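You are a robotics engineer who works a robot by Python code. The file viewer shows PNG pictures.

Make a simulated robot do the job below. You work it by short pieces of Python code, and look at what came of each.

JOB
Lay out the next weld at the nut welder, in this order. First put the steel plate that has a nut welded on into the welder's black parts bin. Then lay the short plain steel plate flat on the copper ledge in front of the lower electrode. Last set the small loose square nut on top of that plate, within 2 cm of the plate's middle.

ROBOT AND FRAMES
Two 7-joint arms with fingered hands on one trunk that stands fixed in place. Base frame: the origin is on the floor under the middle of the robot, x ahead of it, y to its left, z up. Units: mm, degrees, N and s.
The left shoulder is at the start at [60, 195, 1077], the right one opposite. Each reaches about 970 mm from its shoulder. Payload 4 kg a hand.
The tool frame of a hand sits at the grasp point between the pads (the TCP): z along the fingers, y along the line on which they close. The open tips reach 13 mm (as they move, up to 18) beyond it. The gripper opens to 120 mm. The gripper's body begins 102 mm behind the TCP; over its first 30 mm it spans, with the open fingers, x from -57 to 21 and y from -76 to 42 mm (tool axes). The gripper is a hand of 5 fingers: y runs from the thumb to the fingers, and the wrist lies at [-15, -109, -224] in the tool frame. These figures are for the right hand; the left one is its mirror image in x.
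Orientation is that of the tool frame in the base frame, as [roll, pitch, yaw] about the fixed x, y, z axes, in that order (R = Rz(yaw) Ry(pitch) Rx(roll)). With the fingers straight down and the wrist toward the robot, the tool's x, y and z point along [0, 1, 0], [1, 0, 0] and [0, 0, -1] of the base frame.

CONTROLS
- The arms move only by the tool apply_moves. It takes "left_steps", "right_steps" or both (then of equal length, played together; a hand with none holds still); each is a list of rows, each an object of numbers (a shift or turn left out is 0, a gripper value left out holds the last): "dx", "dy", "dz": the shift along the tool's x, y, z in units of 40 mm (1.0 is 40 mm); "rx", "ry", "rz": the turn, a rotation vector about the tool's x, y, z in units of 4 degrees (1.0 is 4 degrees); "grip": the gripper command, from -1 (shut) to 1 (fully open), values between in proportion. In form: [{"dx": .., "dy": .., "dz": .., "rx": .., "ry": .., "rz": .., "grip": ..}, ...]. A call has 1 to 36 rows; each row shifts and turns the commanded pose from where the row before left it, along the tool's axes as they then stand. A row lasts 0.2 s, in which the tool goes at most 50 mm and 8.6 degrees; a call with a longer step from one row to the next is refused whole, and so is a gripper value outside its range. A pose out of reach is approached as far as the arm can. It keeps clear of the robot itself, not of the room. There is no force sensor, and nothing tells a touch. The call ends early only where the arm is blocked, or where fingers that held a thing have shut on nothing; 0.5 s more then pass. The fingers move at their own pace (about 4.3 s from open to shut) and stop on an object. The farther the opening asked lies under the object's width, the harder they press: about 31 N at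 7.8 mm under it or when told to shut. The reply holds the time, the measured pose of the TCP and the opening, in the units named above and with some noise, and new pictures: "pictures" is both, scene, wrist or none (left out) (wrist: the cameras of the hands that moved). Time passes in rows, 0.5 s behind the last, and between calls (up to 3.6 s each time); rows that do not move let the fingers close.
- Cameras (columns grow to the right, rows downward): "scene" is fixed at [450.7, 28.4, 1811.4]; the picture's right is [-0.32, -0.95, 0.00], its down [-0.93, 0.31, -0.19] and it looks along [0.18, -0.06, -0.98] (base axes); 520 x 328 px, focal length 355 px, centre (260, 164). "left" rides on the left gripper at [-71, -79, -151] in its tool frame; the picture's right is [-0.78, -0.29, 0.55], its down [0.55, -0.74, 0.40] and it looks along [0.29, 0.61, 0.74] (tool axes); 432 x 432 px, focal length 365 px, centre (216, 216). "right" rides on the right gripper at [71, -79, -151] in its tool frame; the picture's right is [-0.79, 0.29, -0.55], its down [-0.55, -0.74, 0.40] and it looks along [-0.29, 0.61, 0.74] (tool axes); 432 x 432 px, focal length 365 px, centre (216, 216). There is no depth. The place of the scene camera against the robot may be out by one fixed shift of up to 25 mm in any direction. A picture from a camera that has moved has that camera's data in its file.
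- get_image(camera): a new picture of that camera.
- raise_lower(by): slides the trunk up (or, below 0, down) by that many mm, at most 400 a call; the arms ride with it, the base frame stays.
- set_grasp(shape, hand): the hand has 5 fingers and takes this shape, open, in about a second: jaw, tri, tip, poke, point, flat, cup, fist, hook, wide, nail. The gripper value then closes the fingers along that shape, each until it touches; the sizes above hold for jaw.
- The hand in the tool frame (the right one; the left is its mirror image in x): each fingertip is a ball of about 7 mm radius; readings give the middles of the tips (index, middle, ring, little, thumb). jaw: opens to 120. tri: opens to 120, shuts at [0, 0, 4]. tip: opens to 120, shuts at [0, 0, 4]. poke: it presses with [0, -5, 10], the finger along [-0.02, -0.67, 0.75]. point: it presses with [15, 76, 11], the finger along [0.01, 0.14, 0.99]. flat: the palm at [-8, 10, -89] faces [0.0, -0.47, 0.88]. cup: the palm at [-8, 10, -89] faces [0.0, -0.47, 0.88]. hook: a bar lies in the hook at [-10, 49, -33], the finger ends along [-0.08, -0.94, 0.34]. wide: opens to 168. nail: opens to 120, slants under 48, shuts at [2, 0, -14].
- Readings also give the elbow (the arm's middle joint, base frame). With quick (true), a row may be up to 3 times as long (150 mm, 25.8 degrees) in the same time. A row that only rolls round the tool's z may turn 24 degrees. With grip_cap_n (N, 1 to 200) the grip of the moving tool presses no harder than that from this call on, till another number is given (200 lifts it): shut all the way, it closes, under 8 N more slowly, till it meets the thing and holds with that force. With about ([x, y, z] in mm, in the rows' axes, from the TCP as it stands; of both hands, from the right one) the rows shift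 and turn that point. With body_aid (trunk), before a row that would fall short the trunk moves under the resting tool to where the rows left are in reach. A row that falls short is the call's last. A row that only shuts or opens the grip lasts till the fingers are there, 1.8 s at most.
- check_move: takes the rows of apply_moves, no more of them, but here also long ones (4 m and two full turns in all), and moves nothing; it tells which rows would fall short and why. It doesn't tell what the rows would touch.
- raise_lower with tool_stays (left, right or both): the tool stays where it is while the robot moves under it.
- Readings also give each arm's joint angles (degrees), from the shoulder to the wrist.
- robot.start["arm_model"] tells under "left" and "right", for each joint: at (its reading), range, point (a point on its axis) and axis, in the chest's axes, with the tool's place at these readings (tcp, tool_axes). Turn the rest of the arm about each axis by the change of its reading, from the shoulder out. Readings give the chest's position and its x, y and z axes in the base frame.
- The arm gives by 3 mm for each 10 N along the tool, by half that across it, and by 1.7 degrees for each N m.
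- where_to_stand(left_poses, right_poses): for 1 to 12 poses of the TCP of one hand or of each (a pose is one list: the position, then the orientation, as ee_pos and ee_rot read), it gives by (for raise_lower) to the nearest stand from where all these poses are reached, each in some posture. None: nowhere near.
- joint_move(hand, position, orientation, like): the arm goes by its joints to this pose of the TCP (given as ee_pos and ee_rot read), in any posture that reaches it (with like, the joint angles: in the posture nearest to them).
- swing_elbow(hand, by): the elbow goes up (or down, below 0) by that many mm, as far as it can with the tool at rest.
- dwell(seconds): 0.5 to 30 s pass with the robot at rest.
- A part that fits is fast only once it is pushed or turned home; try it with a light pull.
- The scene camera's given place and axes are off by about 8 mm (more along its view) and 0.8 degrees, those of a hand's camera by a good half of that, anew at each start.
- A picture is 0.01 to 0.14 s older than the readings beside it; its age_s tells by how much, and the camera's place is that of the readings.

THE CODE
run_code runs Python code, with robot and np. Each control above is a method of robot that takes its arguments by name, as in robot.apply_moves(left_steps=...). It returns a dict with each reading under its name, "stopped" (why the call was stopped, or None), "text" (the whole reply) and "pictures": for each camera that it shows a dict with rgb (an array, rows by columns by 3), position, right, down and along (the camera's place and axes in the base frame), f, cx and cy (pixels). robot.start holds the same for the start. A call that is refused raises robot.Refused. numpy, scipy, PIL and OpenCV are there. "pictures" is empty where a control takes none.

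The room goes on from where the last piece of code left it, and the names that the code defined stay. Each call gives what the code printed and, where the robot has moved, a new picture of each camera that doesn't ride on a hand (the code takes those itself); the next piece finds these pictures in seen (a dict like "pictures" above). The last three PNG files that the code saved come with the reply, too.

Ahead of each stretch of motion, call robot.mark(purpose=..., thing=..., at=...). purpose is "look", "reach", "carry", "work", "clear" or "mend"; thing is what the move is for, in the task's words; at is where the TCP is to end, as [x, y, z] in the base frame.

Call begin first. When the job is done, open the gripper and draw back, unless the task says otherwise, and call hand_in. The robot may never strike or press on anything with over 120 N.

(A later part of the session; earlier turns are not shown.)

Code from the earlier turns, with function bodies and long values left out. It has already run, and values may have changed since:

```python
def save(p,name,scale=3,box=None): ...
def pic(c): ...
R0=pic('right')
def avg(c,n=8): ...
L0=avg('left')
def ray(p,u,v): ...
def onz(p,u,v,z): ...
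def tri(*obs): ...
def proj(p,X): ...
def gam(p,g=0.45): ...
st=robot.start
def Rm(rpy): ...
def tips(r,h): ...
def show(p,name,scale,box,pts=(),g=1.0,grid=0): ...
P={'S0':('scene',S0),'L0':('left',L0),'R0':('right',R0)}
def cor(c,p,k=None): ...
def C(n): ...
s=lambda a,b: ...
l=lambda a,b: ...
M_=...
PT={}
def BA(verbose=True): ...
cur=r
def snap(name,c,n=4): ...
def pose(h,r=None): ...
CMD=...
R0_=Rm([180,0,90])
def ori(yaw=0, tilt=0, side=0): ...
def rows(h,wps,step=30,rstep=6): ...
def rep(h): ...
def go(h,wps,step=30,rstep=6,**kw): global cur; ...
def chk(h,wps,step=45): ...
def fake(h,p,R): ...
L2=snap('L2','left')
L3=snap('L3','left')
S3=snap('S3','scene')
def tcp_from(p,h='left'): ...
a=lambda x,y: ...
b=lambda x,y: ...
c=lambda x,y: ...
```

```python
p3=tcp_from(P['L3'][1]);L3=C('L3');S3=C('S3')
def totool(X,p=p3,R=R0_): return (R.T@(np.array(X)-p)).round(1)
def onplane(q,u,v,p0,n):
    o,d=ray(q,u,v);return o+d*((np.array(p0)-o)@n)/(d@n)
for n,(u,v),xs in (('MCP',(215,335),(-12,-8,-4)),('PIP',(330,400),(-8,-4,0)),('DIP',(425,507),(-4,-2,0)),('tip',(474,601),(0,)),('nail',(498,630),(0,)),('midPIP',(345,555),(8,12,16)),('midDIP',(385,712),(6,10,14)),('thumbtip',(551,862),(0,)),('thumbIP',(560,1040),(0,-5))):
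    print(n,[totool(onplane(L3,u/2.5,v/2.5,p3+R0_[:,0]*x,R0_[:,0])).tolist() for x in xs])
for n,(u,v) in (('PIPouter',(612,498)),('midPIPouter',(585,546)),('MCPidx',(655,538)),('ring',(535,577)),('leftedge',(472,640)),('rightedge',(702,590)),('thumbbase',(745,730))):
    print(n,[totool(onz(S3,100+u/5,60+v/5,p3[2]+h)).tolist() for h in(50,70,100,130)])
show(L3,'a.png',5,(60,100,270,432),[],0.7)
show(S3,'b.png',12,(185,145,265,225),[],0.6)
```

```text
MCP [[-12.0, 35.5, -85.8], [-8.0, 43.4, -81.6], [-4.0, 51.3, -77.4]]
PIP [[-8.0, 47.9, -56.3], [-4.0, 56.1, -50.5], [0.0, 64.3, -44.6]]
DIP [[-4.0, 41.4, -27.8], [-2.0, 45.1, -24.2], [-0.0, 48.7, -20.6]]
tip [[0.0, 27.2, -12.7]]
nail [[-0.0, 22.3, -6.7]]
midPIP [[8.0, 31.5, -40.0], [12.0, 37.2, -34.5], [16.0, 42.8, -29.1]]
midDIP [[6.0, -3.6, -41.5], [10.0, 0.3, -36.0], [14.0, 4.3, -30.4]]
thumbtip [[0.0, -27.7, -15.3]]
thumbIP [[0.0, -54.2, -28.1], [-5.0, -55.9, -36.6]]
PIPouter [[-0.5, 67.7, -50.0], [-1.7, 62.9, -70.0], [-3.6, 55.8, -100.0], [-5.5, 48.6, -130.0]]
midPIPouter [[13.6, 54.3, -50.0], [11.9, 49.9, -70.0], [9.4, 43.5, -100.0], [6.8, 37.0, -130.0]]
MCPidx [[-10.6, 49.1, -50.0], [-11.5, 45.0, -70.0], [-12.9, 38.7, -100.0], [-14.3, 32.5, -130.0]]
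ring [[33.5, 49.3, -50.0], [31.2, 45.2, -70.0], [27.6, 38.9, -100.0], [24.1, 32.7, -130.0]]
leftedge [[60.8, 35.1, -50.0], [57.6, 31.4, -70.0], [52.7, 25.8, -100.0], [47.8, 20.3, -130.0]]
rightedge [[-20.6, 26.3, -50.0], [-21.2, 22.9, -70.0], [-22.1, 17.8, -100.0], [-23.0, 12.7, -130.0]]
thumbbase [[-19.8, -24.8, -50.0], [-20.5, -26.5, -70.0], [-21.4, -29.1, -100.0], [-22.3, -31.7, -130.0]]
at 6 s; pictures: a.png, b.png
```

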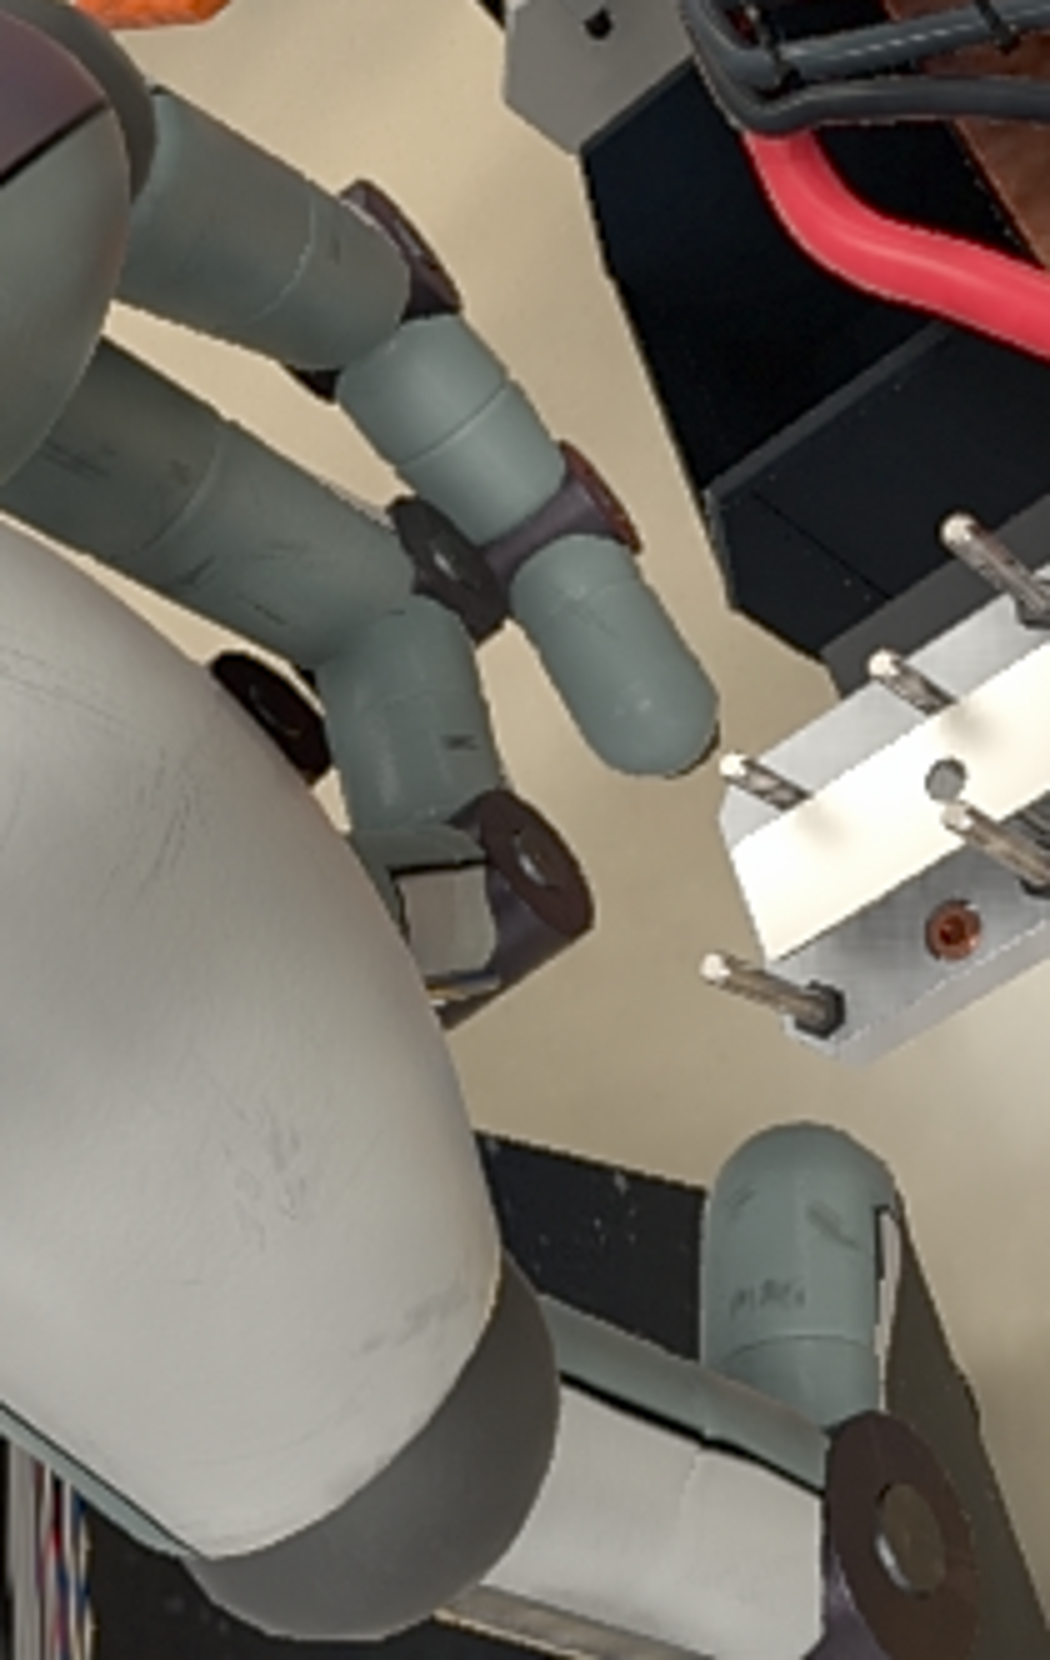

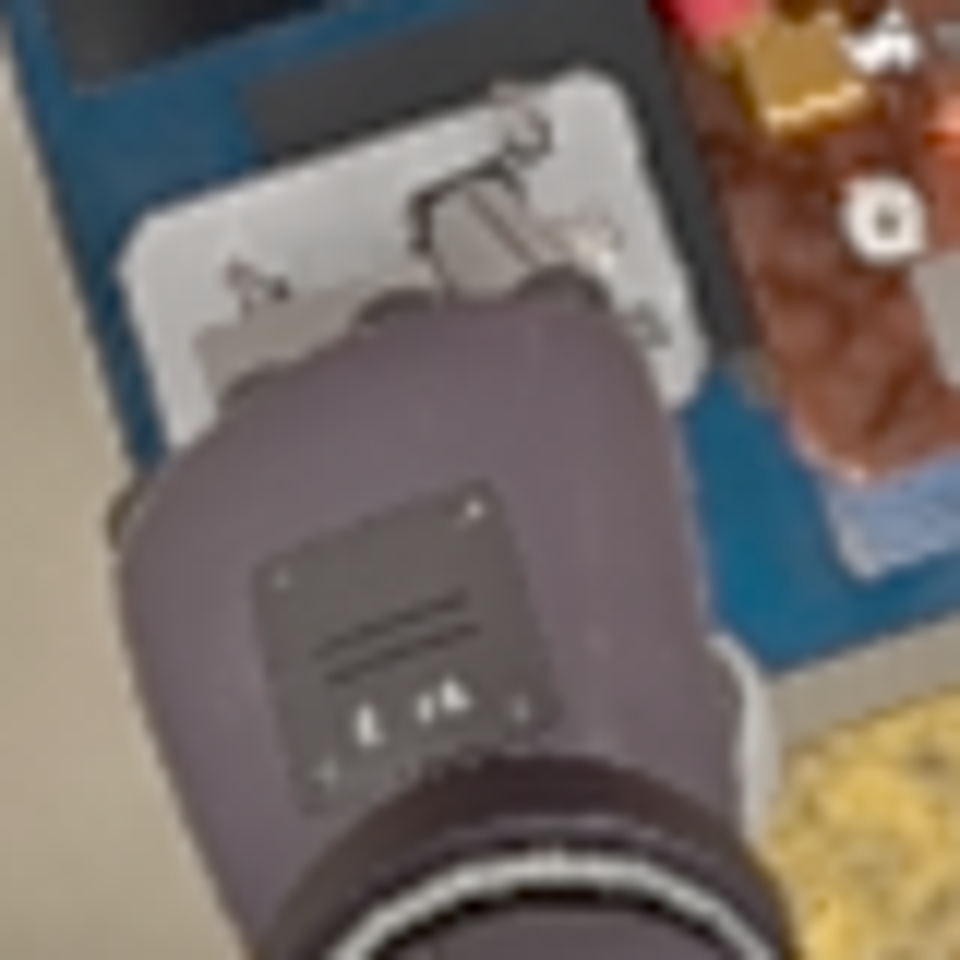

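```python
RG=ori(-90,0,20);print(RG.round(2))
CMD['left']=(p3.copy(),R0_)
chk('left',[([560,-37,1035],RG),([587,-37,1000],RG),([587,-37,958],RG)])
chk('left',[([560,-37,1035],RG),([594,-108,1000],RG),([594,-108,958],RG)])
chk('left',[([612,104,1060],RG),([612,104,1005],RG)])
chk('left',[([612,104,1070],RG),([810,110,1040],ori(-50,0,0)),([820,95,850],ori(-50,0,0))])
for p,R in(([545,15,1085],ori(-45,0,10)),([565,-37,1030],RG)):
    q=fake('left',p,R);print(p,[proj(q,X).round().tolist() for X in([613,103,1005],[585,-29,965],[594,-108,965],[800,110,900],[652,-50,1150])])
```

```text
[[ 0.94 -0.    0.34]
 [-0.   -1.   -0.  ]
 [ 0.34  0.   -0.94]]
every row is in reach
left fingertips at the last pose, as now bent (base frame): [[581.0, -64.0, 969.0], [574.0, -31.0, 1012.0], [586.0, -28.0, 1027.0], [596.0, -27.0, 1038.0], [581.0, -11.0, 970.0]]
every row is in reach
left fingertips at the last pose, as now bent (base frame): [[588.0, -135.0, 969.0], [581.0, -102.0, 1012.0], [593.0, -99.0, 1027.0], [603.0, -98.0, 1038.0], [588.0, -82.0, 969.0]]
every row is in reach
left fingertips at the last pose, as now bent (base frame): [[607.0, 77.0, 1016.0], [600.0, 110.0, 1059.0], [611.0, 113.0, 1074.0], [621.0, 114.0, 1085.0], [606.0, 130.0, 1017.0]]
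every row is in reach
left fingertips at the last pose, as now bent (base frame): [[836.0, 73.0, 862.0], [821.0, 104.0, 905.0], [831.0, 116.0, 915.0], [841.0, 125.0, 922.0], [802.0, 114.0, 863.0]]
[545, 15, 1085] [[195.0, 406.0], [300.0, 249.0], [313.0, 158.0], [157.0, 339.0], [51.0, 126.0]]
[565, -37, 1030] [[318.0, 711.0], [289.0, 329.0], [237.0, 237.0], [237.0, 627.0], [-120.0, 362.0]]
at 6 s; pictures: scene
```

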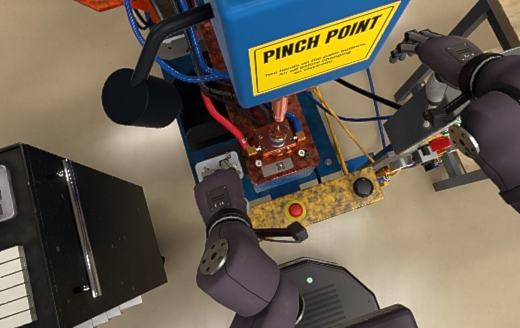

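```python
robot.mark(purpose='reach',thing='steel plate with a nut welded on',at=[592,-37,961])
go('left',[([545,15,1080],ori(-45,0,10),32)],step=30,rstep=7)
L4=snap('L4','left');r4=cur;print(tcp_from(P['L4'][1]))
show(L4,'l.png',2.5,(0,0,432,432),tips(cur,'left')[[0,4]],0.8)
show(L4,'a.png',6,(200,110,390,330),[],0.8)
```

```text
t 7.6 stopped None
left [544.6, 14.3, 1080.9] [-179.8, -10.0, 45.0] open 32.1 cmd [ 545.   15. 1080.]
 tips [-0.3, 23.4, -14.3] [-0.4, -23.7, -13.8] base [[559.2, -4.2, 1094.9], [525.9, 29.0, 1094.5]]
 elbow [161.7, 278.0, 1403.8] [-8.9, 12.0, 26.0, 119.0, -44.9, 29.0, 14.9] chest [2.6, 1.1, 1075.6]
[ 543.5   15.1 1077.3]
at 8 s; pictures: scene, l.png, a.png
```

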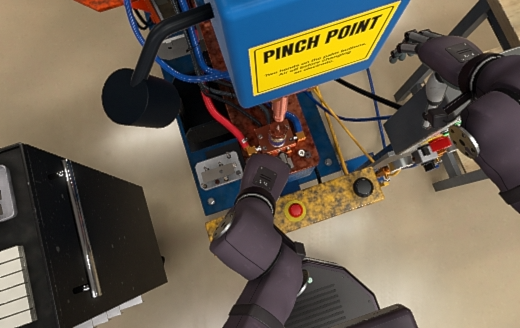

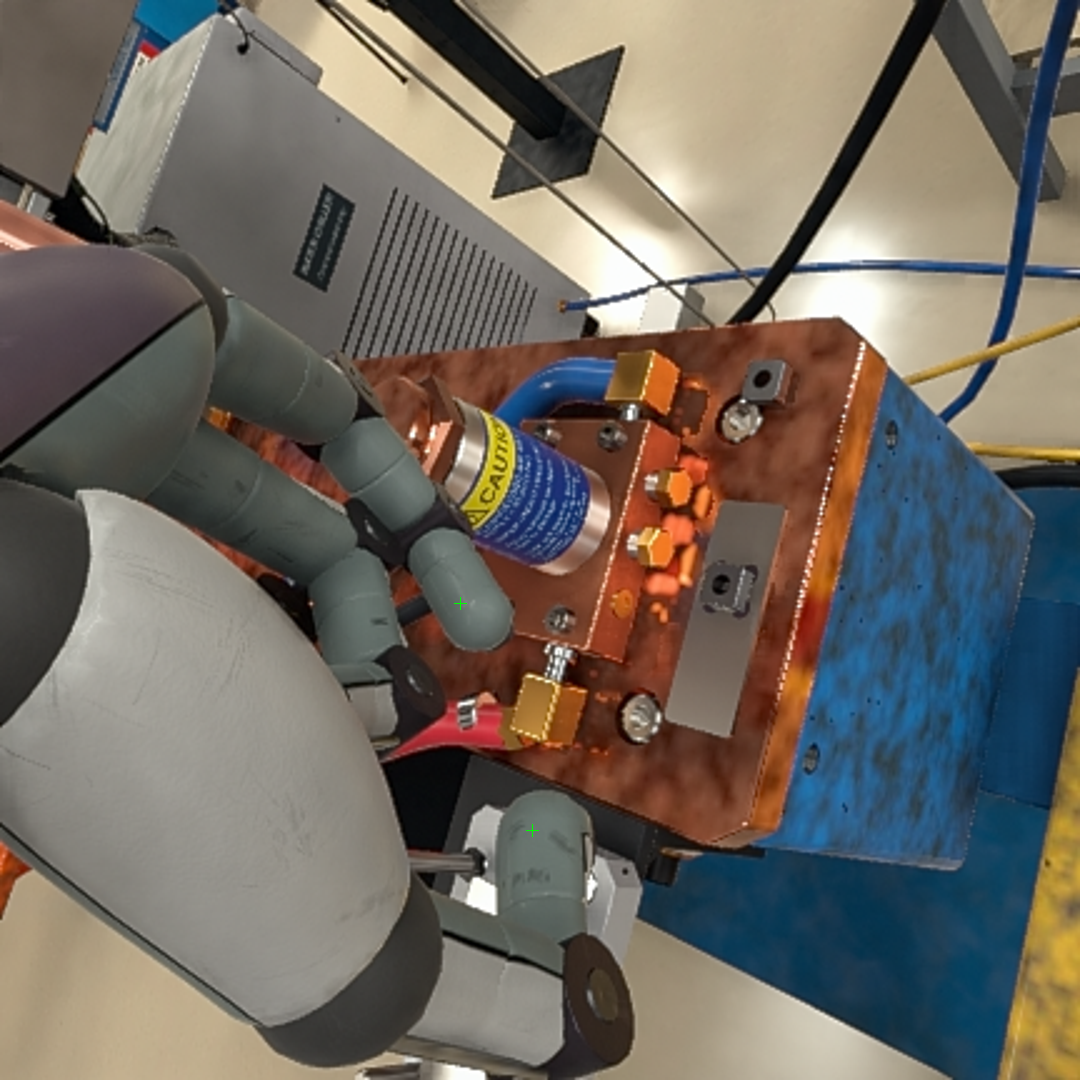

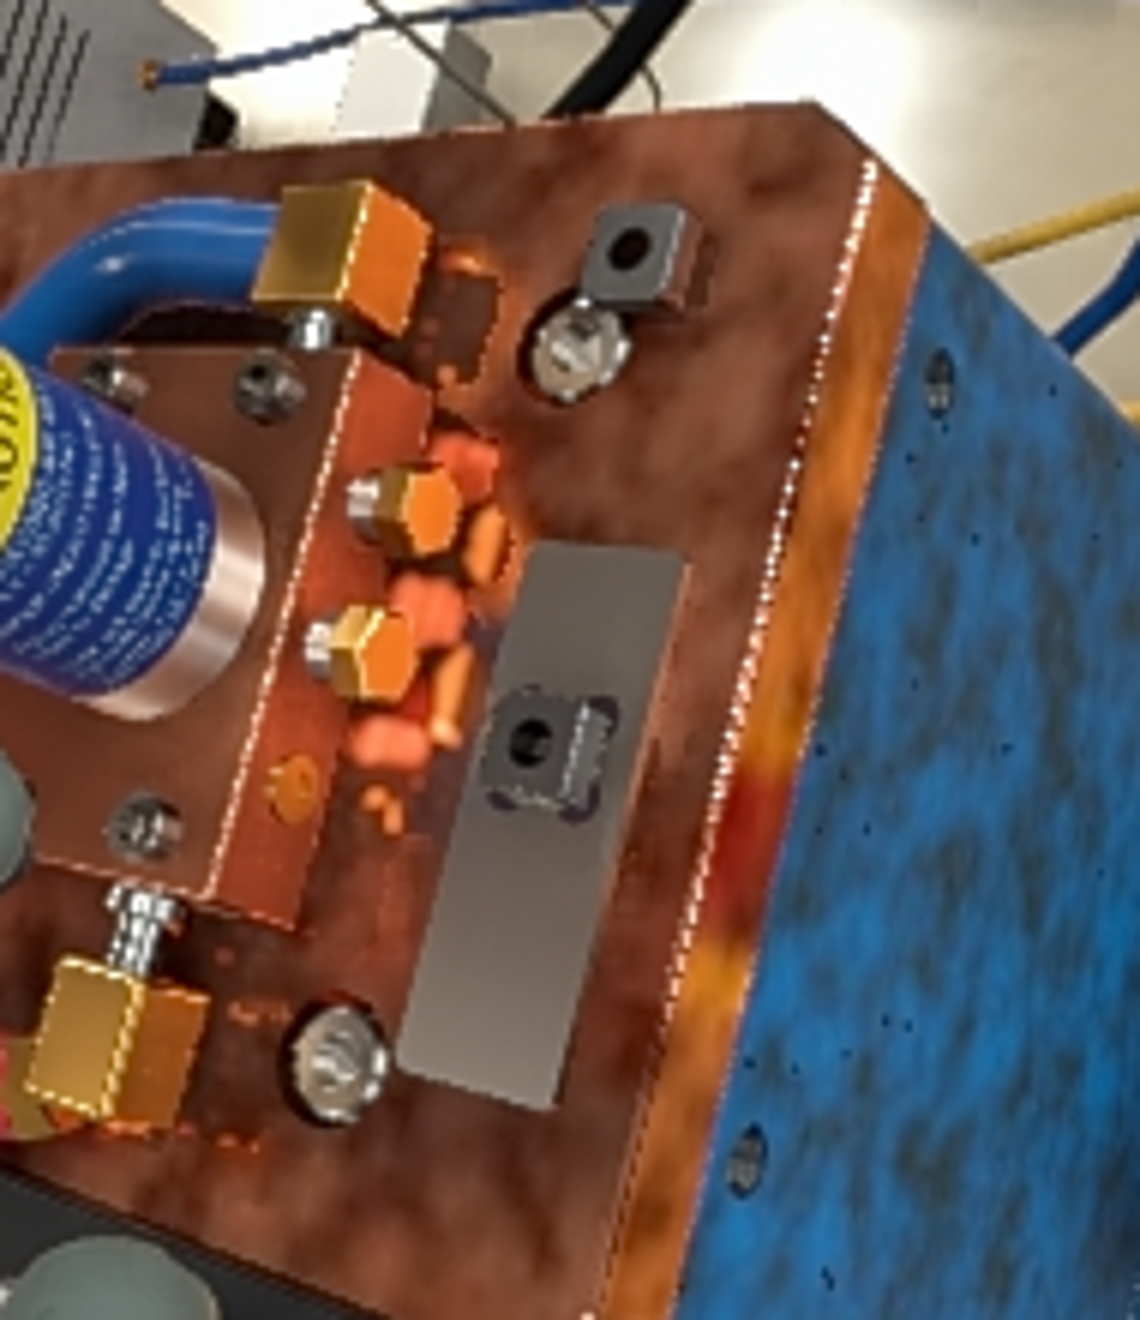

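```python
q=pic('left');print(tcp_from(q),np.abs(q['rgb'].astype(float)-P['L4'][1]['rgb']).mean())
d=lambda x,y:('L4',200+x/6,110+y/6)
M_['boltL']+=[d(338,1063)]
M_['wFL']+=[d(392,1067)]
M_['wNL']+=[d(553,1113)]
M_['wn']+=[d(531,742)]
M_['blkNL']+=[d(211,897)]
M_['scrNL']+=[d(135,825)]
M_['scrNR']+=[d(257,379)]
M_['wFR']=[d(531,538),s(1083,605)]
M_['wNR']=[d(688,550),s(1118,695)]
M_['nut']=[d(629,248),s(1240,580)]
M_['boltR']=[d(578,352),s(1183,567)]
M_['plug']=[d(293,789),b(556,813)]
M_['fit1']=[d(389,657),b(728,783)]
M_['blkNLb']=[d(296,932),b(462,900)]
M_['elb1']=[d(103,1115),b(204,927)]
M_['elb2']=[d(65,957),b(264,788)]
M_['elb3']=[d(27,1088),b(160,862)]
M_['frontbolt']=[d(745,1160),b(632,1323)]
M_['clamp']+=[('L4',468/2.5,712/2.5)]
M_.pop('tie');M_.pop('basecorner')
BA()
```

```text
[ 543.5   15.1 1077.3] 6.6227695794753085
hole [ 612.9   97.2 1005.4] sd [1.  0.7 1.9] [0.3, 0.4, 0.1, 0.3]
cu [597.4 114.4 984.9] sd [1.  0.7 2.1] [0.1, 0.2, 0.2, 0.2]
pFL [ 624.   141.7 1007.5] sd [1.1 0.8 2. ] [0.1, 0.9, 0.1, 0.7]
nutNL [596.  144.3 988.2] sd [1.  0.8 2.1] [0.4, 0.7, 0.2, 0.6]
binTopN [750.6 141.6 954.9] sd [1.9 1.1 2.6] [0.2, 0.8, 0.7, 0.6]
binLipN [750.  164.9 912.1] sd [2.1 1.3 3.2] [0.3, 0.9, 0.7, 0.3]
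shelf [729.  175.2 822.1] sd [3.4 1.6 7.7] [0.1, 0.1]
floorbolt [686.6 262.4  39.5] sd [ 5.5  4.8 24. ] [0.4, 0.2, 0.3, 0.3]
yellowFL [531.7 198.6 799. ] sd [1.4 1.4 4.2] [0.3, 0.2, 0.9, 0.8]
pFR [ 625.6   68.  1005.5] sd [1.3 0.7 2.3] [0.5, 0.4, 1.4]
pNR [ 601.2   68.4 1004.4] sd [1.3 0.7 2.5] [0.2, 0.2]
pNL [ 600.4  141.9 1005.4] sd [1.5 1.4 3.2] [0.1, 0.1]
pin1 [ 629.2  128.  1022.7] sd [1.2 0.7 2. ] [0.0, 0.9, 0.9]
pin2 [ 629.5   93.6 1022.3] sd [1.2 0.7 2. ] [0.3, 0.7, 1.2]
pin3 [ 645.    70.8 1022. ] sd [1.3 0.7 2. ] [0.3, 0.3, 0.6]
pin4 [ 595.3   91.8 1024. ] sd [1.2 0.7 2.2] [0.4, 0.5]
pin5 [ 595.5  143.7 1023.4] sd [1.  0.7 1.9] [0.2, 0.5, 0.7]
scr [601.7  61.9 984. ] sd [1.9 1.  4.1] [0.0, 0.0]
orange1 [1231.8  193.6  945.3] sd [9.9 2.8 5.5] [0.3, 0.3, 0.0]
orange2 [1232.1  299.8  944.9] sd [10.2  3.6  5.7] [0.5, 0.2, 0.5]
boltL [612.7   9.7 961.4] sd [1.7 0.6 2.8] [0.3, 0.2, 0.2]
wFL [601.1   7.9 964.7] sd [1.7 0.6 2.9] [0.3, 0.0, 0.3]
wNL [575.5   7.9 965.2] sd [1.6 0.6 3.2] [0.5, 0.3, 0.3]
wn [588.5 -37.3 970.5] sd [1.6 0.8 2.9] [0.3, 0.3, 0.2]
blkFL [689.2  -6.3 982.5] sd [2.2 0.9 3.4] [0.1, 0.1]
blkNL [625.7  -7.  981.2] sd [1.7 0.7 2.6] [0.3, 0.5, 0.3]
scrNL [637.9 -14.2 987. ] sd [1.7 0.7 2.4] [0.3, 0.1, 0.2]
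scrFL [665.9 -13.3 992.2] sd [2.1 0.8 3.4] [0.0, 0.0]
scrNR [638.2 -80.7 986.9] sd [1.6 1.  2.3] [0.2, 0.3, 0.4]
pinTip [ 652.5  -50.4 1086.2] sd [1.7 0.8 2. ] [0.2, 0.2]
binTopF [891.  140.7 957.6] sd [4.1 1.5 3.7] [0.2, 0.2, 0.3]
binLipF [890.6 163.7 915.3] sd [4.5 1.7 4.3] [0.7, 0.3, 0.6]
clamp [671.3  24.5 983.3] sd [1.3 0.7 1.8] [0.4, 0.1, 0.2, 0.6]
wFR [601.7 -67.  963.2] sd [1.8 1.1 2.9] [0.1, 0.1]
wNR [575.8 -66.7 964.9] sd [1.7 1.1 3.2] [0.2, 0.3]
nut [ 593.8 -107.7  968.9] sd [1.7 1.3 2.8] [0.1, 0.1]
boltR [603.5 -95.8 961. ] sd [1.8 1.3 2.9] [0.0, 0.0]
plug [624.5 -25.3 971.7] sd [3.2 0.9 4.5] [0.0, 0.0]
fit1 [613.5 -45.7 972.1] sd [3.  1.2 4.5] [0.3, 0.2]
blkNLb [627.2  -7.2 959.6] sd [3.7 0.8 5.2] [0.9, 0.9]
elb1 [636.8  25.7 978.5] sd [3.5 0.7 4.4] [0.0, 0.0]
elb2 [651.9   6.3 979.1] sd [3.7 0.7 4.5] [0.2, 0.2]
elb3 [648.9  25.6 982.2] sd [3.7 0.7 4.4] [0.2, 0.2]
frontbolt [568.6   7.3 926.9] sd [2.7 0.6 6. ] [0.1, 0.1]
{'scene': [-7.87, 7.16, 15.06, 0.2, -1.52, 0.1], 'left': [1.71, 2.07, 5.96, -0.3, 0.29, 0.05], 'right': [0.0, 0.0, 0.0, 0.0, -0.0, 0.0]}
known [('S0', [0.6, -1.1]), ('S0', [-0.6, -0.1]), ('S0', [-0.2, 0.7]), ('S0', [0.1, 0.1]), ('S0', [0.3, -0.7]), ('S0', [0.8, 0.0]), ('L0', [0.2, -0.3]), ('L0', [0.4, 0.0]), ('L0', [0.6, -0.1])]
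at 8 s; pictures: none, as the robot has not moved
```

```python
CMD['left']=(np.array([545.3,14.4,1076.4]),CMD['left'][1])
def T(Q,R=RG,zt=-14): return np.array(Q,float)-R[:,2]*zt
go('left',[(T([562,-34,1040]),RG,27),(T([580,-37.3,1003]),RG,27,20)],step=30,rstep=7)
def look(n,h='left'):
    q=snap(n,h);p=tcp_from(P[n][1],h);R=Rm(cur[h+'_ee_rot'])
    tp=p+np.array(cur[h+'_fingertips'])@R.T
    print(n,'settled',p,'tips',tp[[0,4]].round(1).tolist(),'mid',tp[[0,4]].mean(0).round(1));return q,tp
L5,tp=look('L5')
show(L5,'l.png',2.5,(0,0,432,432),list(tp[[0,4]])+[PT[k] for k in('wn','nut','wFL','wNL','wFR','wNR','boltR')],0.8)
```

```text
t 10.1 stopped None
left [583.7, -38.5, 994.4] [-179.7, -19.7, -0.1] open 27.4 cmd [584.8 -37.3 989.8]
 tips [-1.1, 21.0, -12.7] [-0.1, -20.5, -13.6] base [[578.4, -59.6, 1005.9], [579.0, -18.1, 1007.3]]
 elbow [269.6, 302.2, 1340.4] [10.2, 32.0, 45.4, 110.6, -31.8, 25.7, -47.2] chest [1.4, 0.1, 1077.0]
L5 settled [582.7 -37.7 992.5] tips [[577.4, -58.8, 1004.0], [578.0, -17.3, 1005.4]] mid [ 577.7  -38.  1004.7]
at 10 s; pictures: scene, l.png
```

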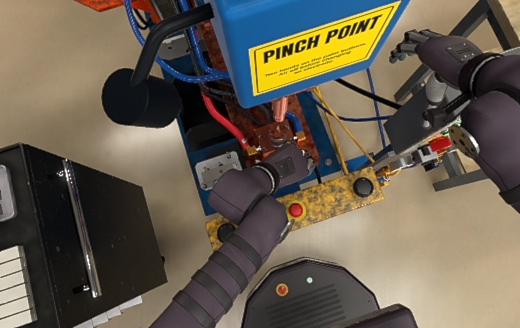

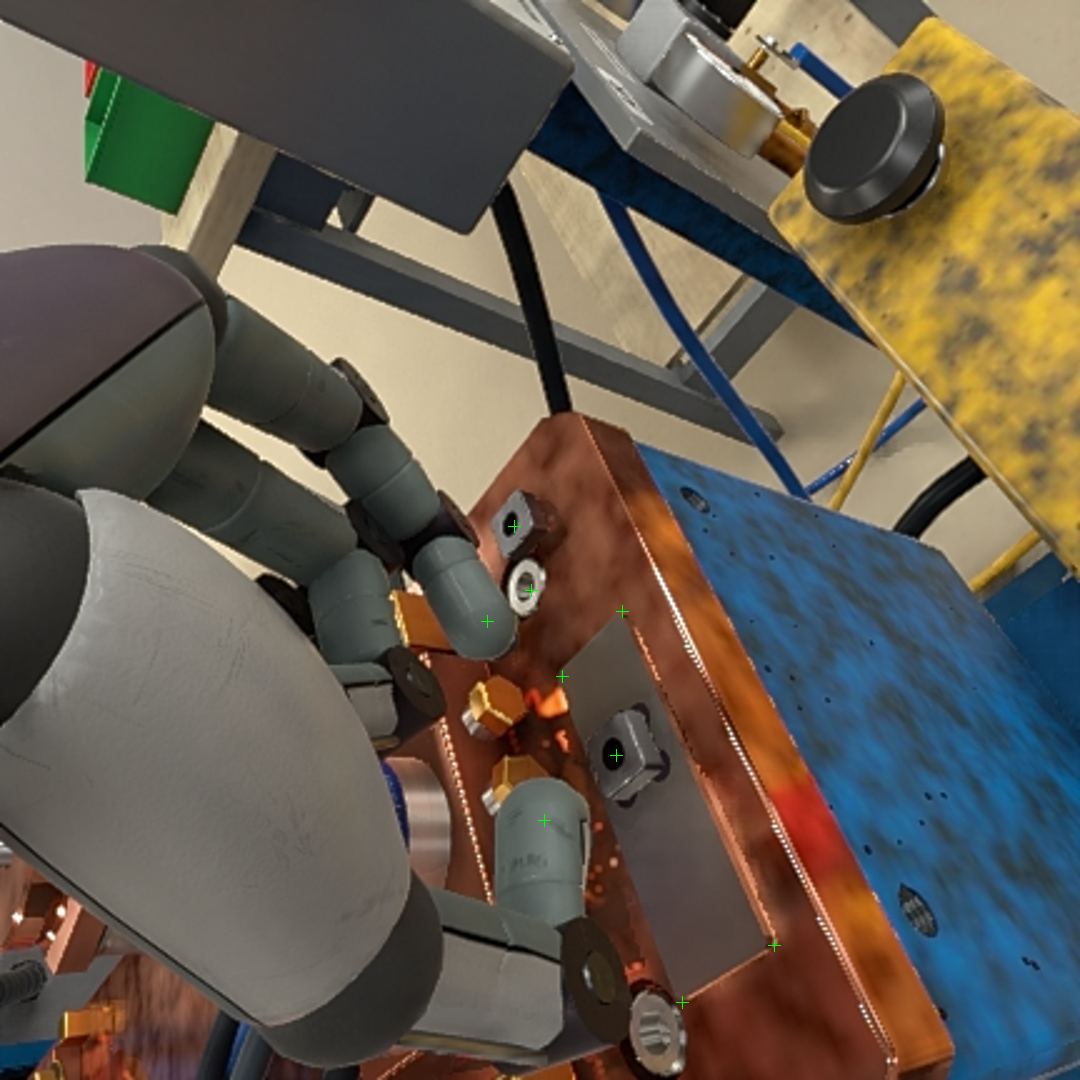

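```python
show(L5,'a.png',8,(180,180,290,340),[],0.7)
show(L5,'b.png',8,(230,330,390,432),[],0.7)
S5=snap('S5','scene');show(S5,'s.png',8,(200,90,340,220),[],0.7)
```

```text
at 10 s; pictures: a.png, b.png, s.png
```

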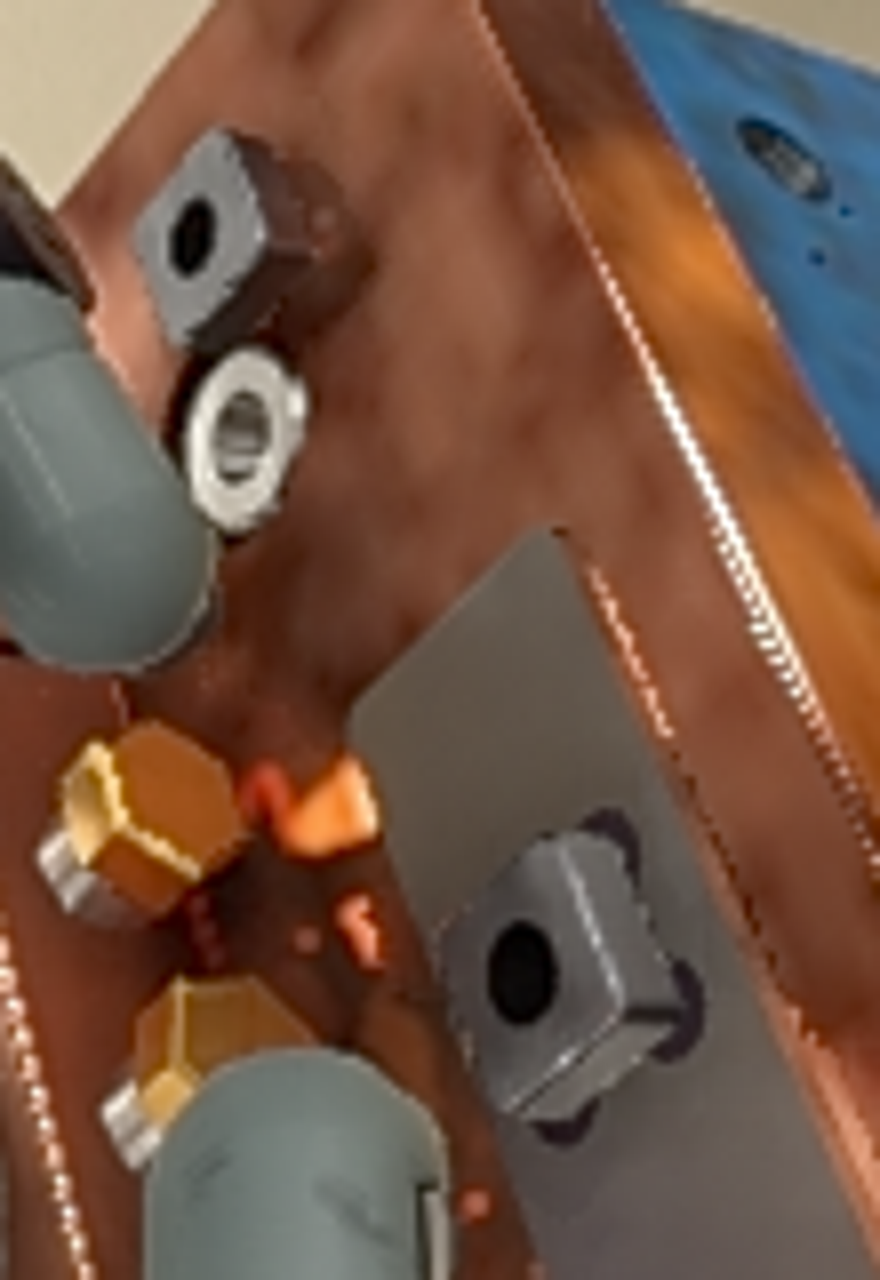

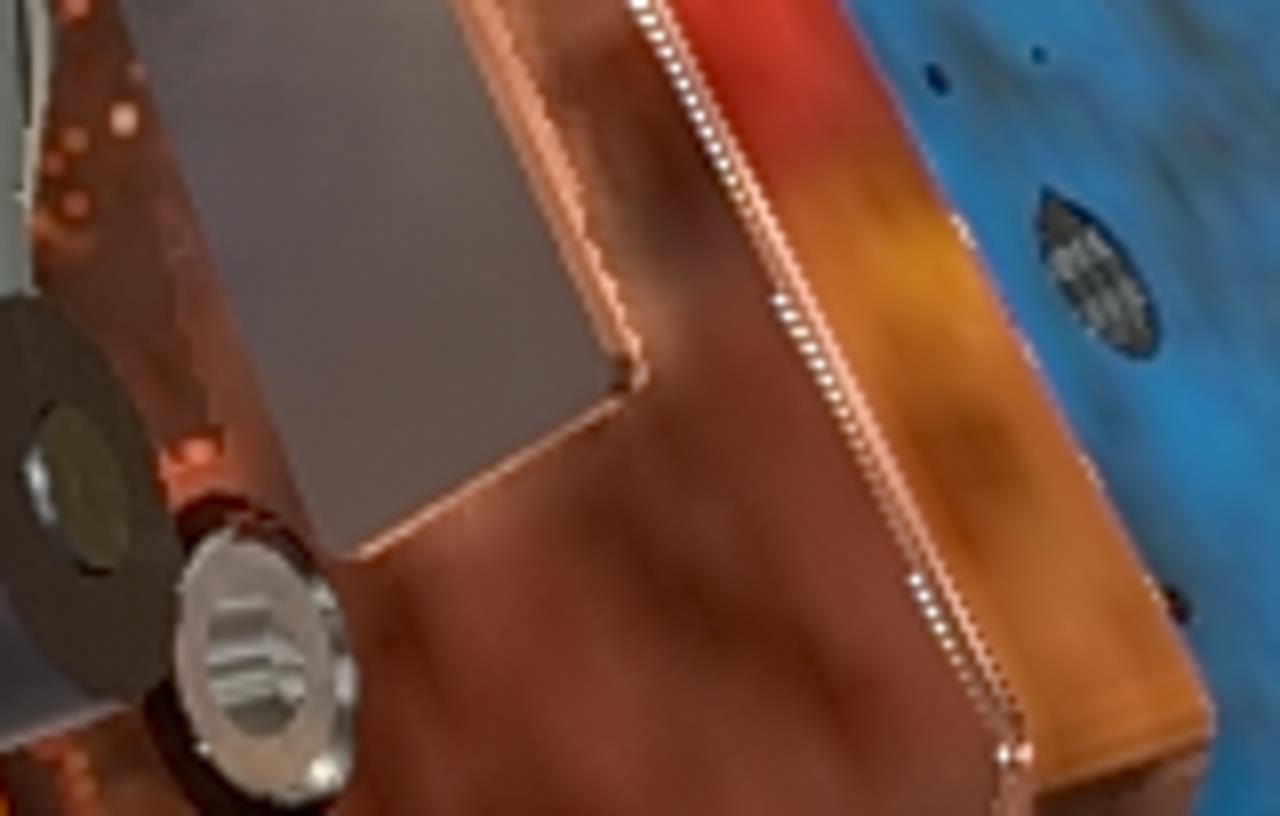

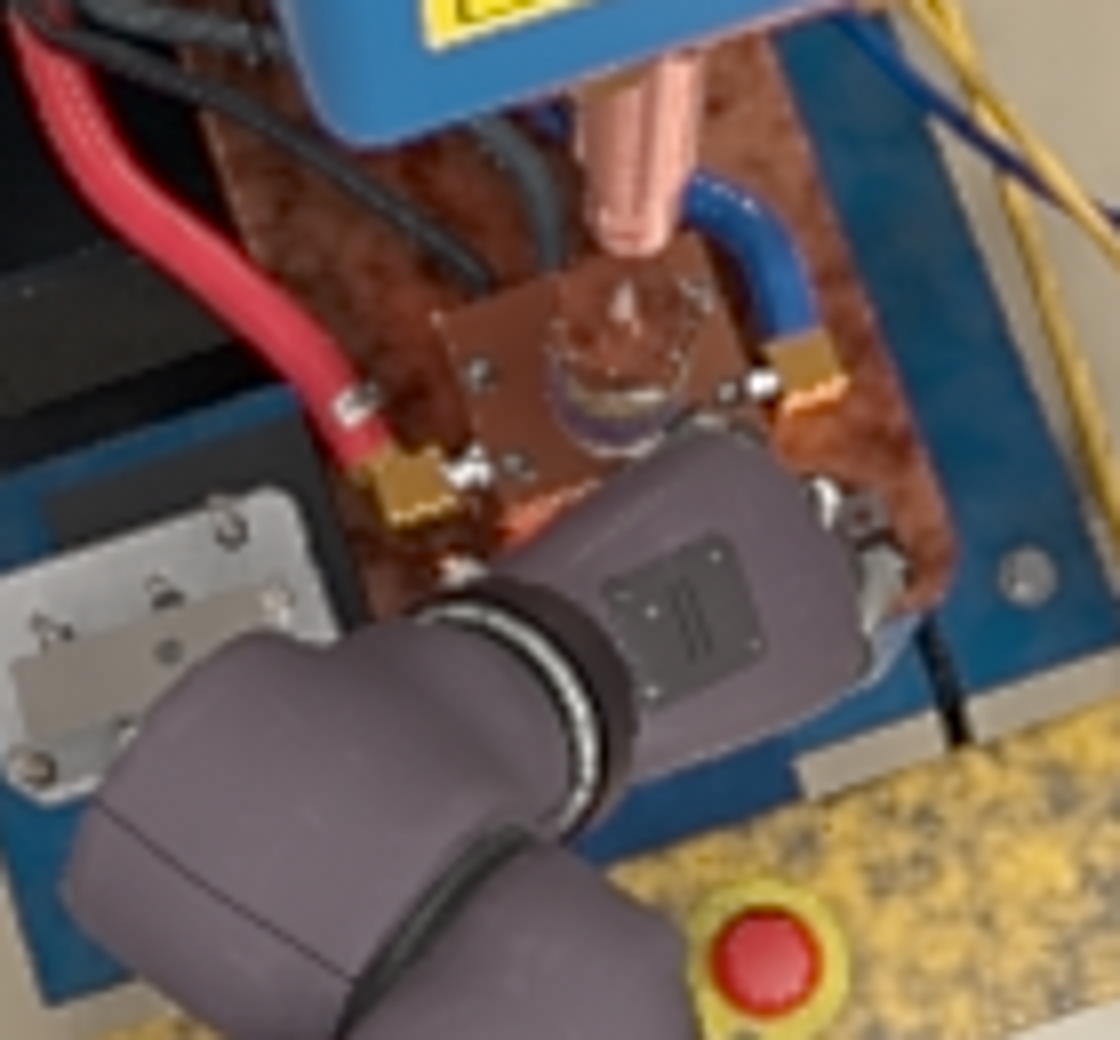

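```python
e=lambda x,y:('L5',180+x/8,180+y/8)
f=lambda x,y:('L5',230+x/8,330+y/8)
M_['wn']+=[e(522,972)];M_['nut']+=[e(193,237)];M_['boltR']+=[e(240,438)];M_['boltL']+=[f(254,665)]
M_['wFR']+=[e(341,712)];M_['wNR']+=[e(544,518)];M_['wNL']+=[f(620,382)];M_['wFL']+=[f(330,566)]
M_['frontbolt']+=[f(1097,275)];M_['frontbolt2']=[e(783,159),d(938,382)]
M_['fit2']=[e(182,797),d(434,512)]
BA(False)
for k in('wn','nut','wFL','wNL','wFR','wNR','boltL','boltR','fit1','fit2','blkNL','pinTip','hole','pFL','pFR','pNR','pNL'): print(k,PT[k].round(1),[float(np.linalg.norm(proj(C(o[0]),PT[k])-o[1:3]).round(1)) for o in M_[k]])
L5=C('L5')
print('welded',[onz(L5,*e(*x)[1:],PT['wn'][2]).round(1) for x in((556,825),(622,1010),(497,1120),(432,945))])
print('loose',[onz(L5,*e(*x)[1:],PT['nut'][2]).round(1) for x in((222,120),(266,242),(178,356),(131,235))])
print('loose4',[onz(C('L4'),*d(*x)[1:],PT['nut'][2]).round(1) for x in((605,203),(683,203),(658,305),(577,298))])
print('ledge',[onz(C('L4'),*d(*x)[1:],963).round(1) for x in((812,100),(872,162),(590,1315),(300,150))])
print('hand edge',[onz(C('S5'),200+715/8,90+418/8,z).round() for z in(1050,1070,1090)])
```

```text
{'scene': [-6.6, 6.53, 14.55, 0.13, -1.61, 0.15], 'left': [2.18, 1.72, 5.34, -0.36, 0.16, 0.05], 'right': [0.0, -0.0, -0.0, 0.0, -0.0, -0.0]}
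known [('S0', [0.6, -1.0]), ('S0', [-0.5, -0.2]), ('S0', [-0.4, 0.5]), ('S0', [-0.1, -0.1]), ('S0', [0.1, -0.9]), ('S0', [0.6, -0.2]), ('L0', [0.2, -0.0]), ('L0', [0.6, 0.2]), ('L0', [0.8, 0.1])]
wn [587.6 -37.1 972.2] [0.4, 0.3, 0.4, 0.1]
nut [ 592.4 -107.   971.3] [0.3, 0.2, 0.2]
wFL [600.4   8.  966.2] [0.4, 0.1, 0.4, 0.1]
wNL [574.6   7.9 967. ] [0.6, 0.2, 0.7, 0.1]
wFR [599.8 -66.5 966.6] [0.5, 0.4, 0.3]
wNR [575.4 -66.3 966.1] [0.3, 0.3, 0.3]
boltL [611.7   9.9 963.5] [0.2, 0.1, 0.7, 0.3]
boltR [601.7 -94.8 964.4] [0.6, 0.3, 0.3]
fit1 [613.4 -45.6 972.4] [0.3, 0.2]
fit2 [612.4 -67.1 972.7] [0.3, 0.4]
blkNL [625.3  -6.9 982. ] [0.4, 0.6, 0.4]
pinTip [ 652.1  -50.4 1086.9] [0.2, 0.3]
hole [ 612.8   97.3 1005.6] [0.2, 0.4, 0.1, 0.3]
pFL [ 623.9  141.9 1007.8] [0.1, 0.9, 0.1, 0.7]
pFR [ 625.5   68.1 1005.8] [0.4, 0.5, 1.4]
pNR [ 601.3   68.6 1004.4] [0.2, 0.2]
pNL [ 600.2  142.1 1005.7] [0.1, 0.1]
welded [array([580.2, -43.5, 972.2]), array([581. , -30.5, 972.2]), array([594.3, -30.3, 972.2]), array([594.2, -43.2, 972.2])]
loose [array([ 585. , -113.3,  971.3]), array([ 585.5, -100.3,  971.3]), array([598.6, -99.6, 971.3]), array([ 599. , -113.2,  971.3])]
loose4 [array([ 597.9, -113.7,  971.3]), array([ 585.5, -113.1,  971.3]), array([585.4, -98.4, 971.3]), array([598.5, -99.6, 971.3])]
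ledge [array([ 575.2, -131.3,  963. ]), array([ 564.3, -121.5,  963. ]), array([564.9,  30.1, 963. ]), array([ 666.3, -130.6,  963. ])]
hand edge [array([ 617.,  -65., 1050.]), array([ 613.,  -62., 1070.]), array([ 608.,  -60., 1090.])]
at 10 s; pictures: none, as the robot has not moved
```

```python
go('left',[(T([588.5,-36.6,985]),RG,26,10),(T([588.5,-36.6,978]),RG,26,4)])
L6,tp=look('L6')
show(L6,'l.png',5,(130,170,330,400),list(tp[[0,4]])+[PT[k] for k in('wn','nut','wFL','wNL','wFR','wNR')],0.7)
```

```text
t 11.5 stopped None
left [592.0, -38.1, 967.7] [-179.7, -19.7, -0.1] open 27.4 cmd [593.3 -36.6 964.8]
 tips [-1.1, 21.0, -12.7] [-0.1, -20.5, -13.6] base [[586.7, -59.2, 979.2], [587.3, -17.7, 980.6]]
 elbow [281.7, 298.2, 1331.1] [9.3, 34.5, 42.5, 110.8, -33.9, 22.9, -47.3] chest [1.3, -0.0, 1077.0]
L6 settled [590.6 -37.7 966.2] tips [[585.3, -58.8, 977.7], [585.9, -17.3, 979.1]] mid [585.6 -38.  978.4]
at 12 s; pictures: scene, l.png
```

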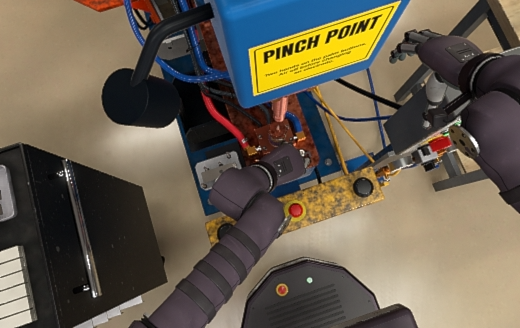

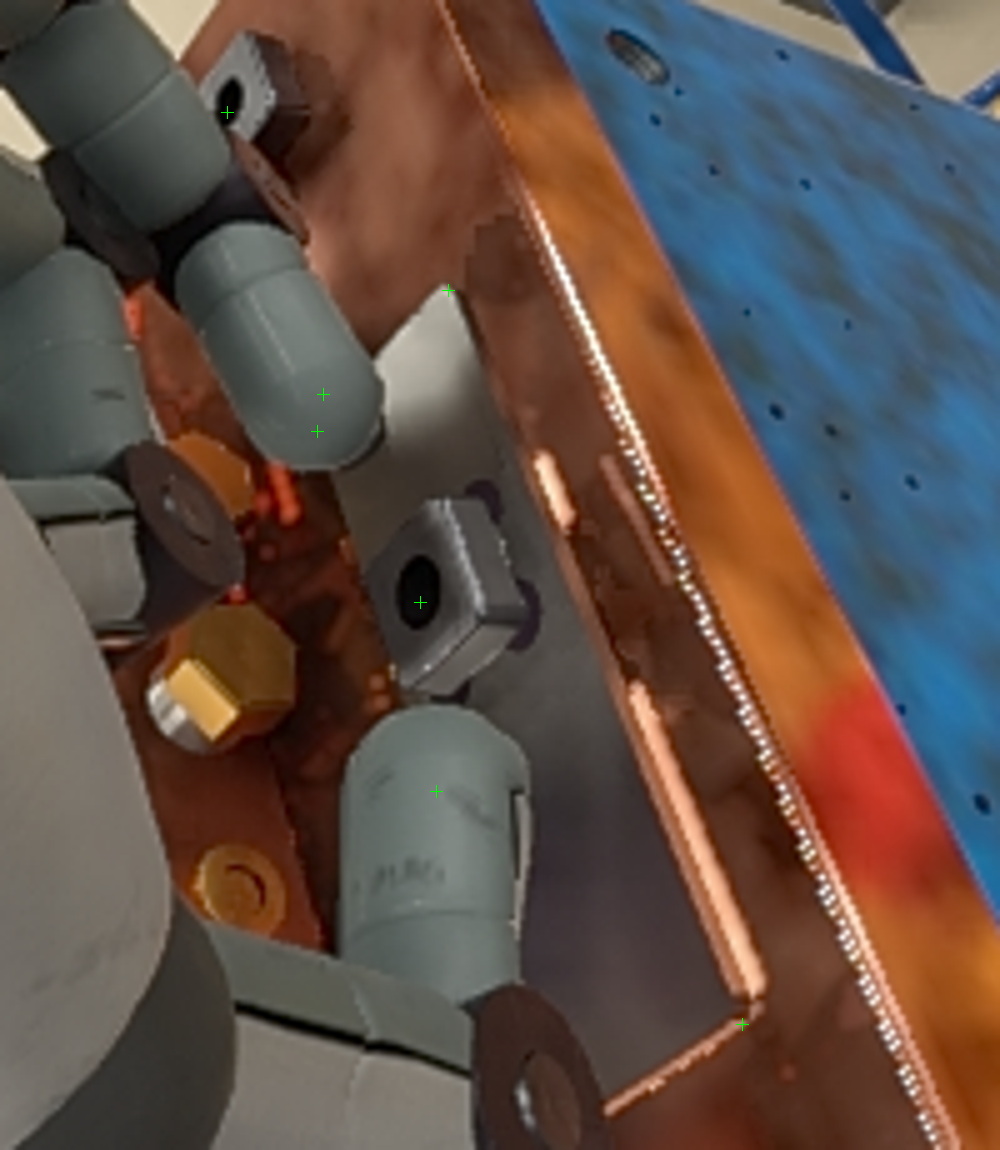

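```python
go('left',[(T([589.5,-35.8,972]),RG,26,3)])
go('left',[(CMD['left'][0],RG,0)],grip_cap_n=8)
L7,tp=look('L7')
show(L7,'l.png',5,(130,170,330,400),list(tp[[0,4]])+[PT[k] for k in('wn','nut','wFL','wNL','wFR','wNR')],0.7)
```

```text
t 12.4 stopped None
left [591.8, -37.2, 962.9] [-179.7, -19.8, 0.0] open 27.4 cmd [594.3 -35.8 958.8]
 tips [-1.1, 21.0, -12.7] [-0.1, -20.5, -13.6] base [[586.5, -58.3, 974.4], [587.1, -16.8, 975.8]]
 elbow [287.4, 297.9, 1330.6] [9.1, 34.8, 41.9, 111.0, -34.2, 22.2, -47.2] chest [1.3, 0.1, 1077.0]
t 14.7 stopped None
left [593.0, -35.7, 962.8] [-179.7, -19.8, 0.0] open 9.5 cmd [594.3 -35.8 958.8]
 tips [-2.6, 9.1, -14.1] [-0.6, -14.5, -14.5] base [[585.8, -44.9, 975.1], [587.5, -21.3, 976.3]]
 elbow [284.2, 299.3, 1331.2] [9.3, 34.8, 42.0, 110.9, -34.2, 22.3, -47.4] chest [1.0, 0.2, 1077.0]
L7 settled [591.2 -35.5 961. ] tips [[584.0, -44.7, 973.3], [585.7, -21.1, 974.5]] mid [584.8 -32.9 973.9]
at 15 s; pictures: scene, l.png
```

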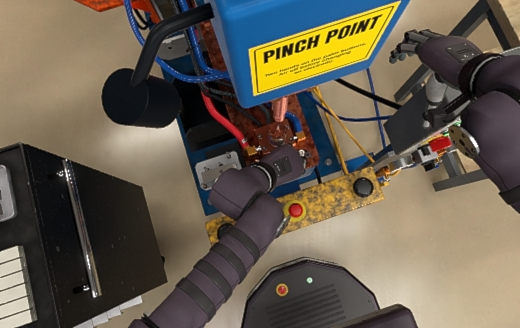

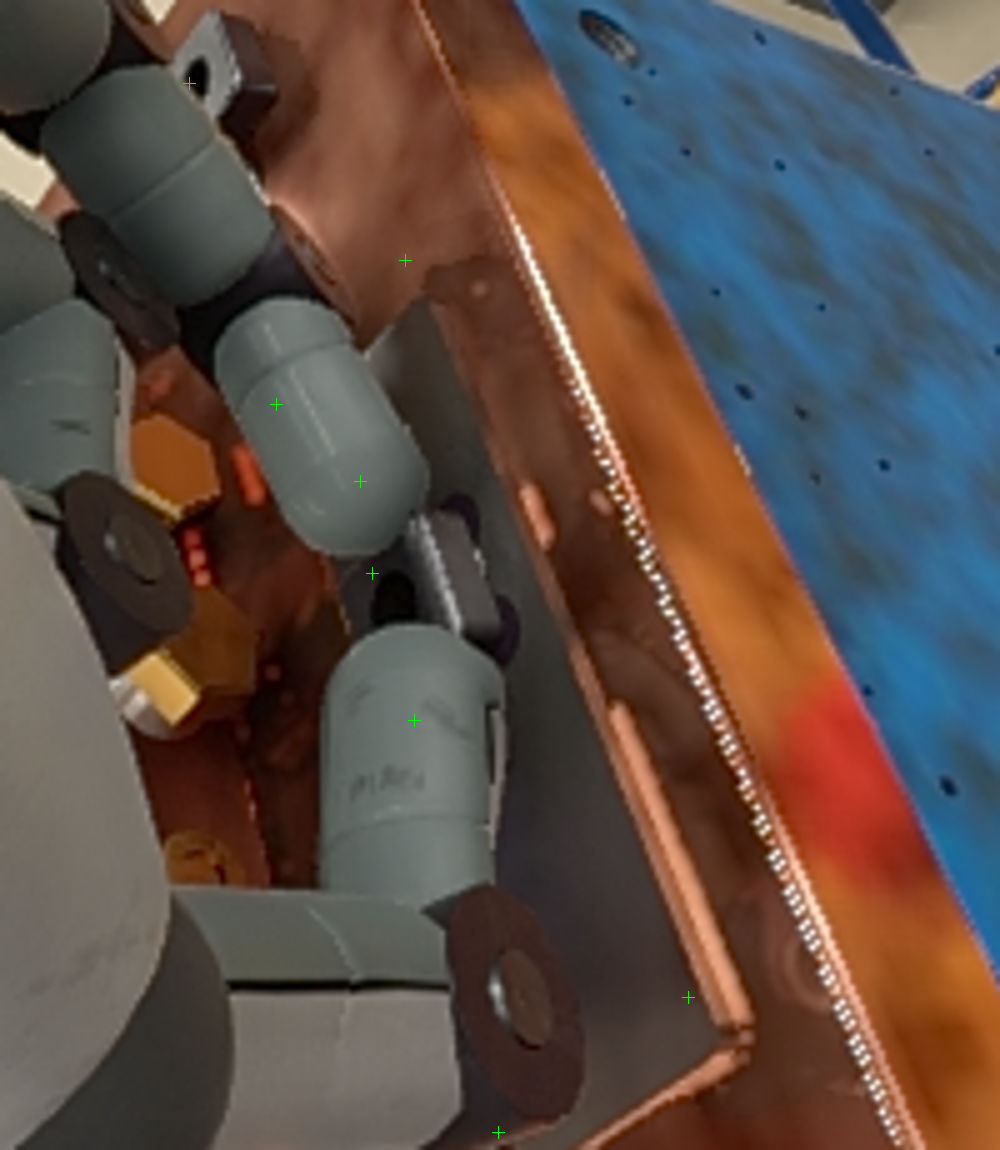

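```python
robot.mark(purpose='carry',thing='steel plate with a nut welded on',at=[820,100,850])
go('left',[(T([589,-35.8,996]),RG,0,6)])
L8,tp=look('L8')
show(L8,'l.png',4,(130,170,350,432),list(tp[[0,4]])+[PT[k] for k in('wn','nut','wFL','wNL','wFR','wNR')],0.7)
```

```text
t 16.1 stopped None
left [591.4, -37.1, 983.8] [-179.7, -19.8, 0.0] open 9.9 cmd [593.8 -35.8 982.8]
 tips [-1.9, 8.8, -13.6] [-0.2, -15.9, -13.7] base [[585.0, -46.0, 995.9], [586.5, -21.3, 996.7]]
 elbow [279.3, 299.6, 1337.4] [9.9, 33.3, 44.3, 109.9, -32.5, 25.0, -47.7] chest [1.3, -0.0, 1077.0]
L8 settled [590.3 -36.3 982.9] tips [[583.9, -45.2, 995.0], [585.4, -20.5, 995.8]] mid [584.7 -32.8 995.4]
at 16 s; pictures: scene, l.png
```

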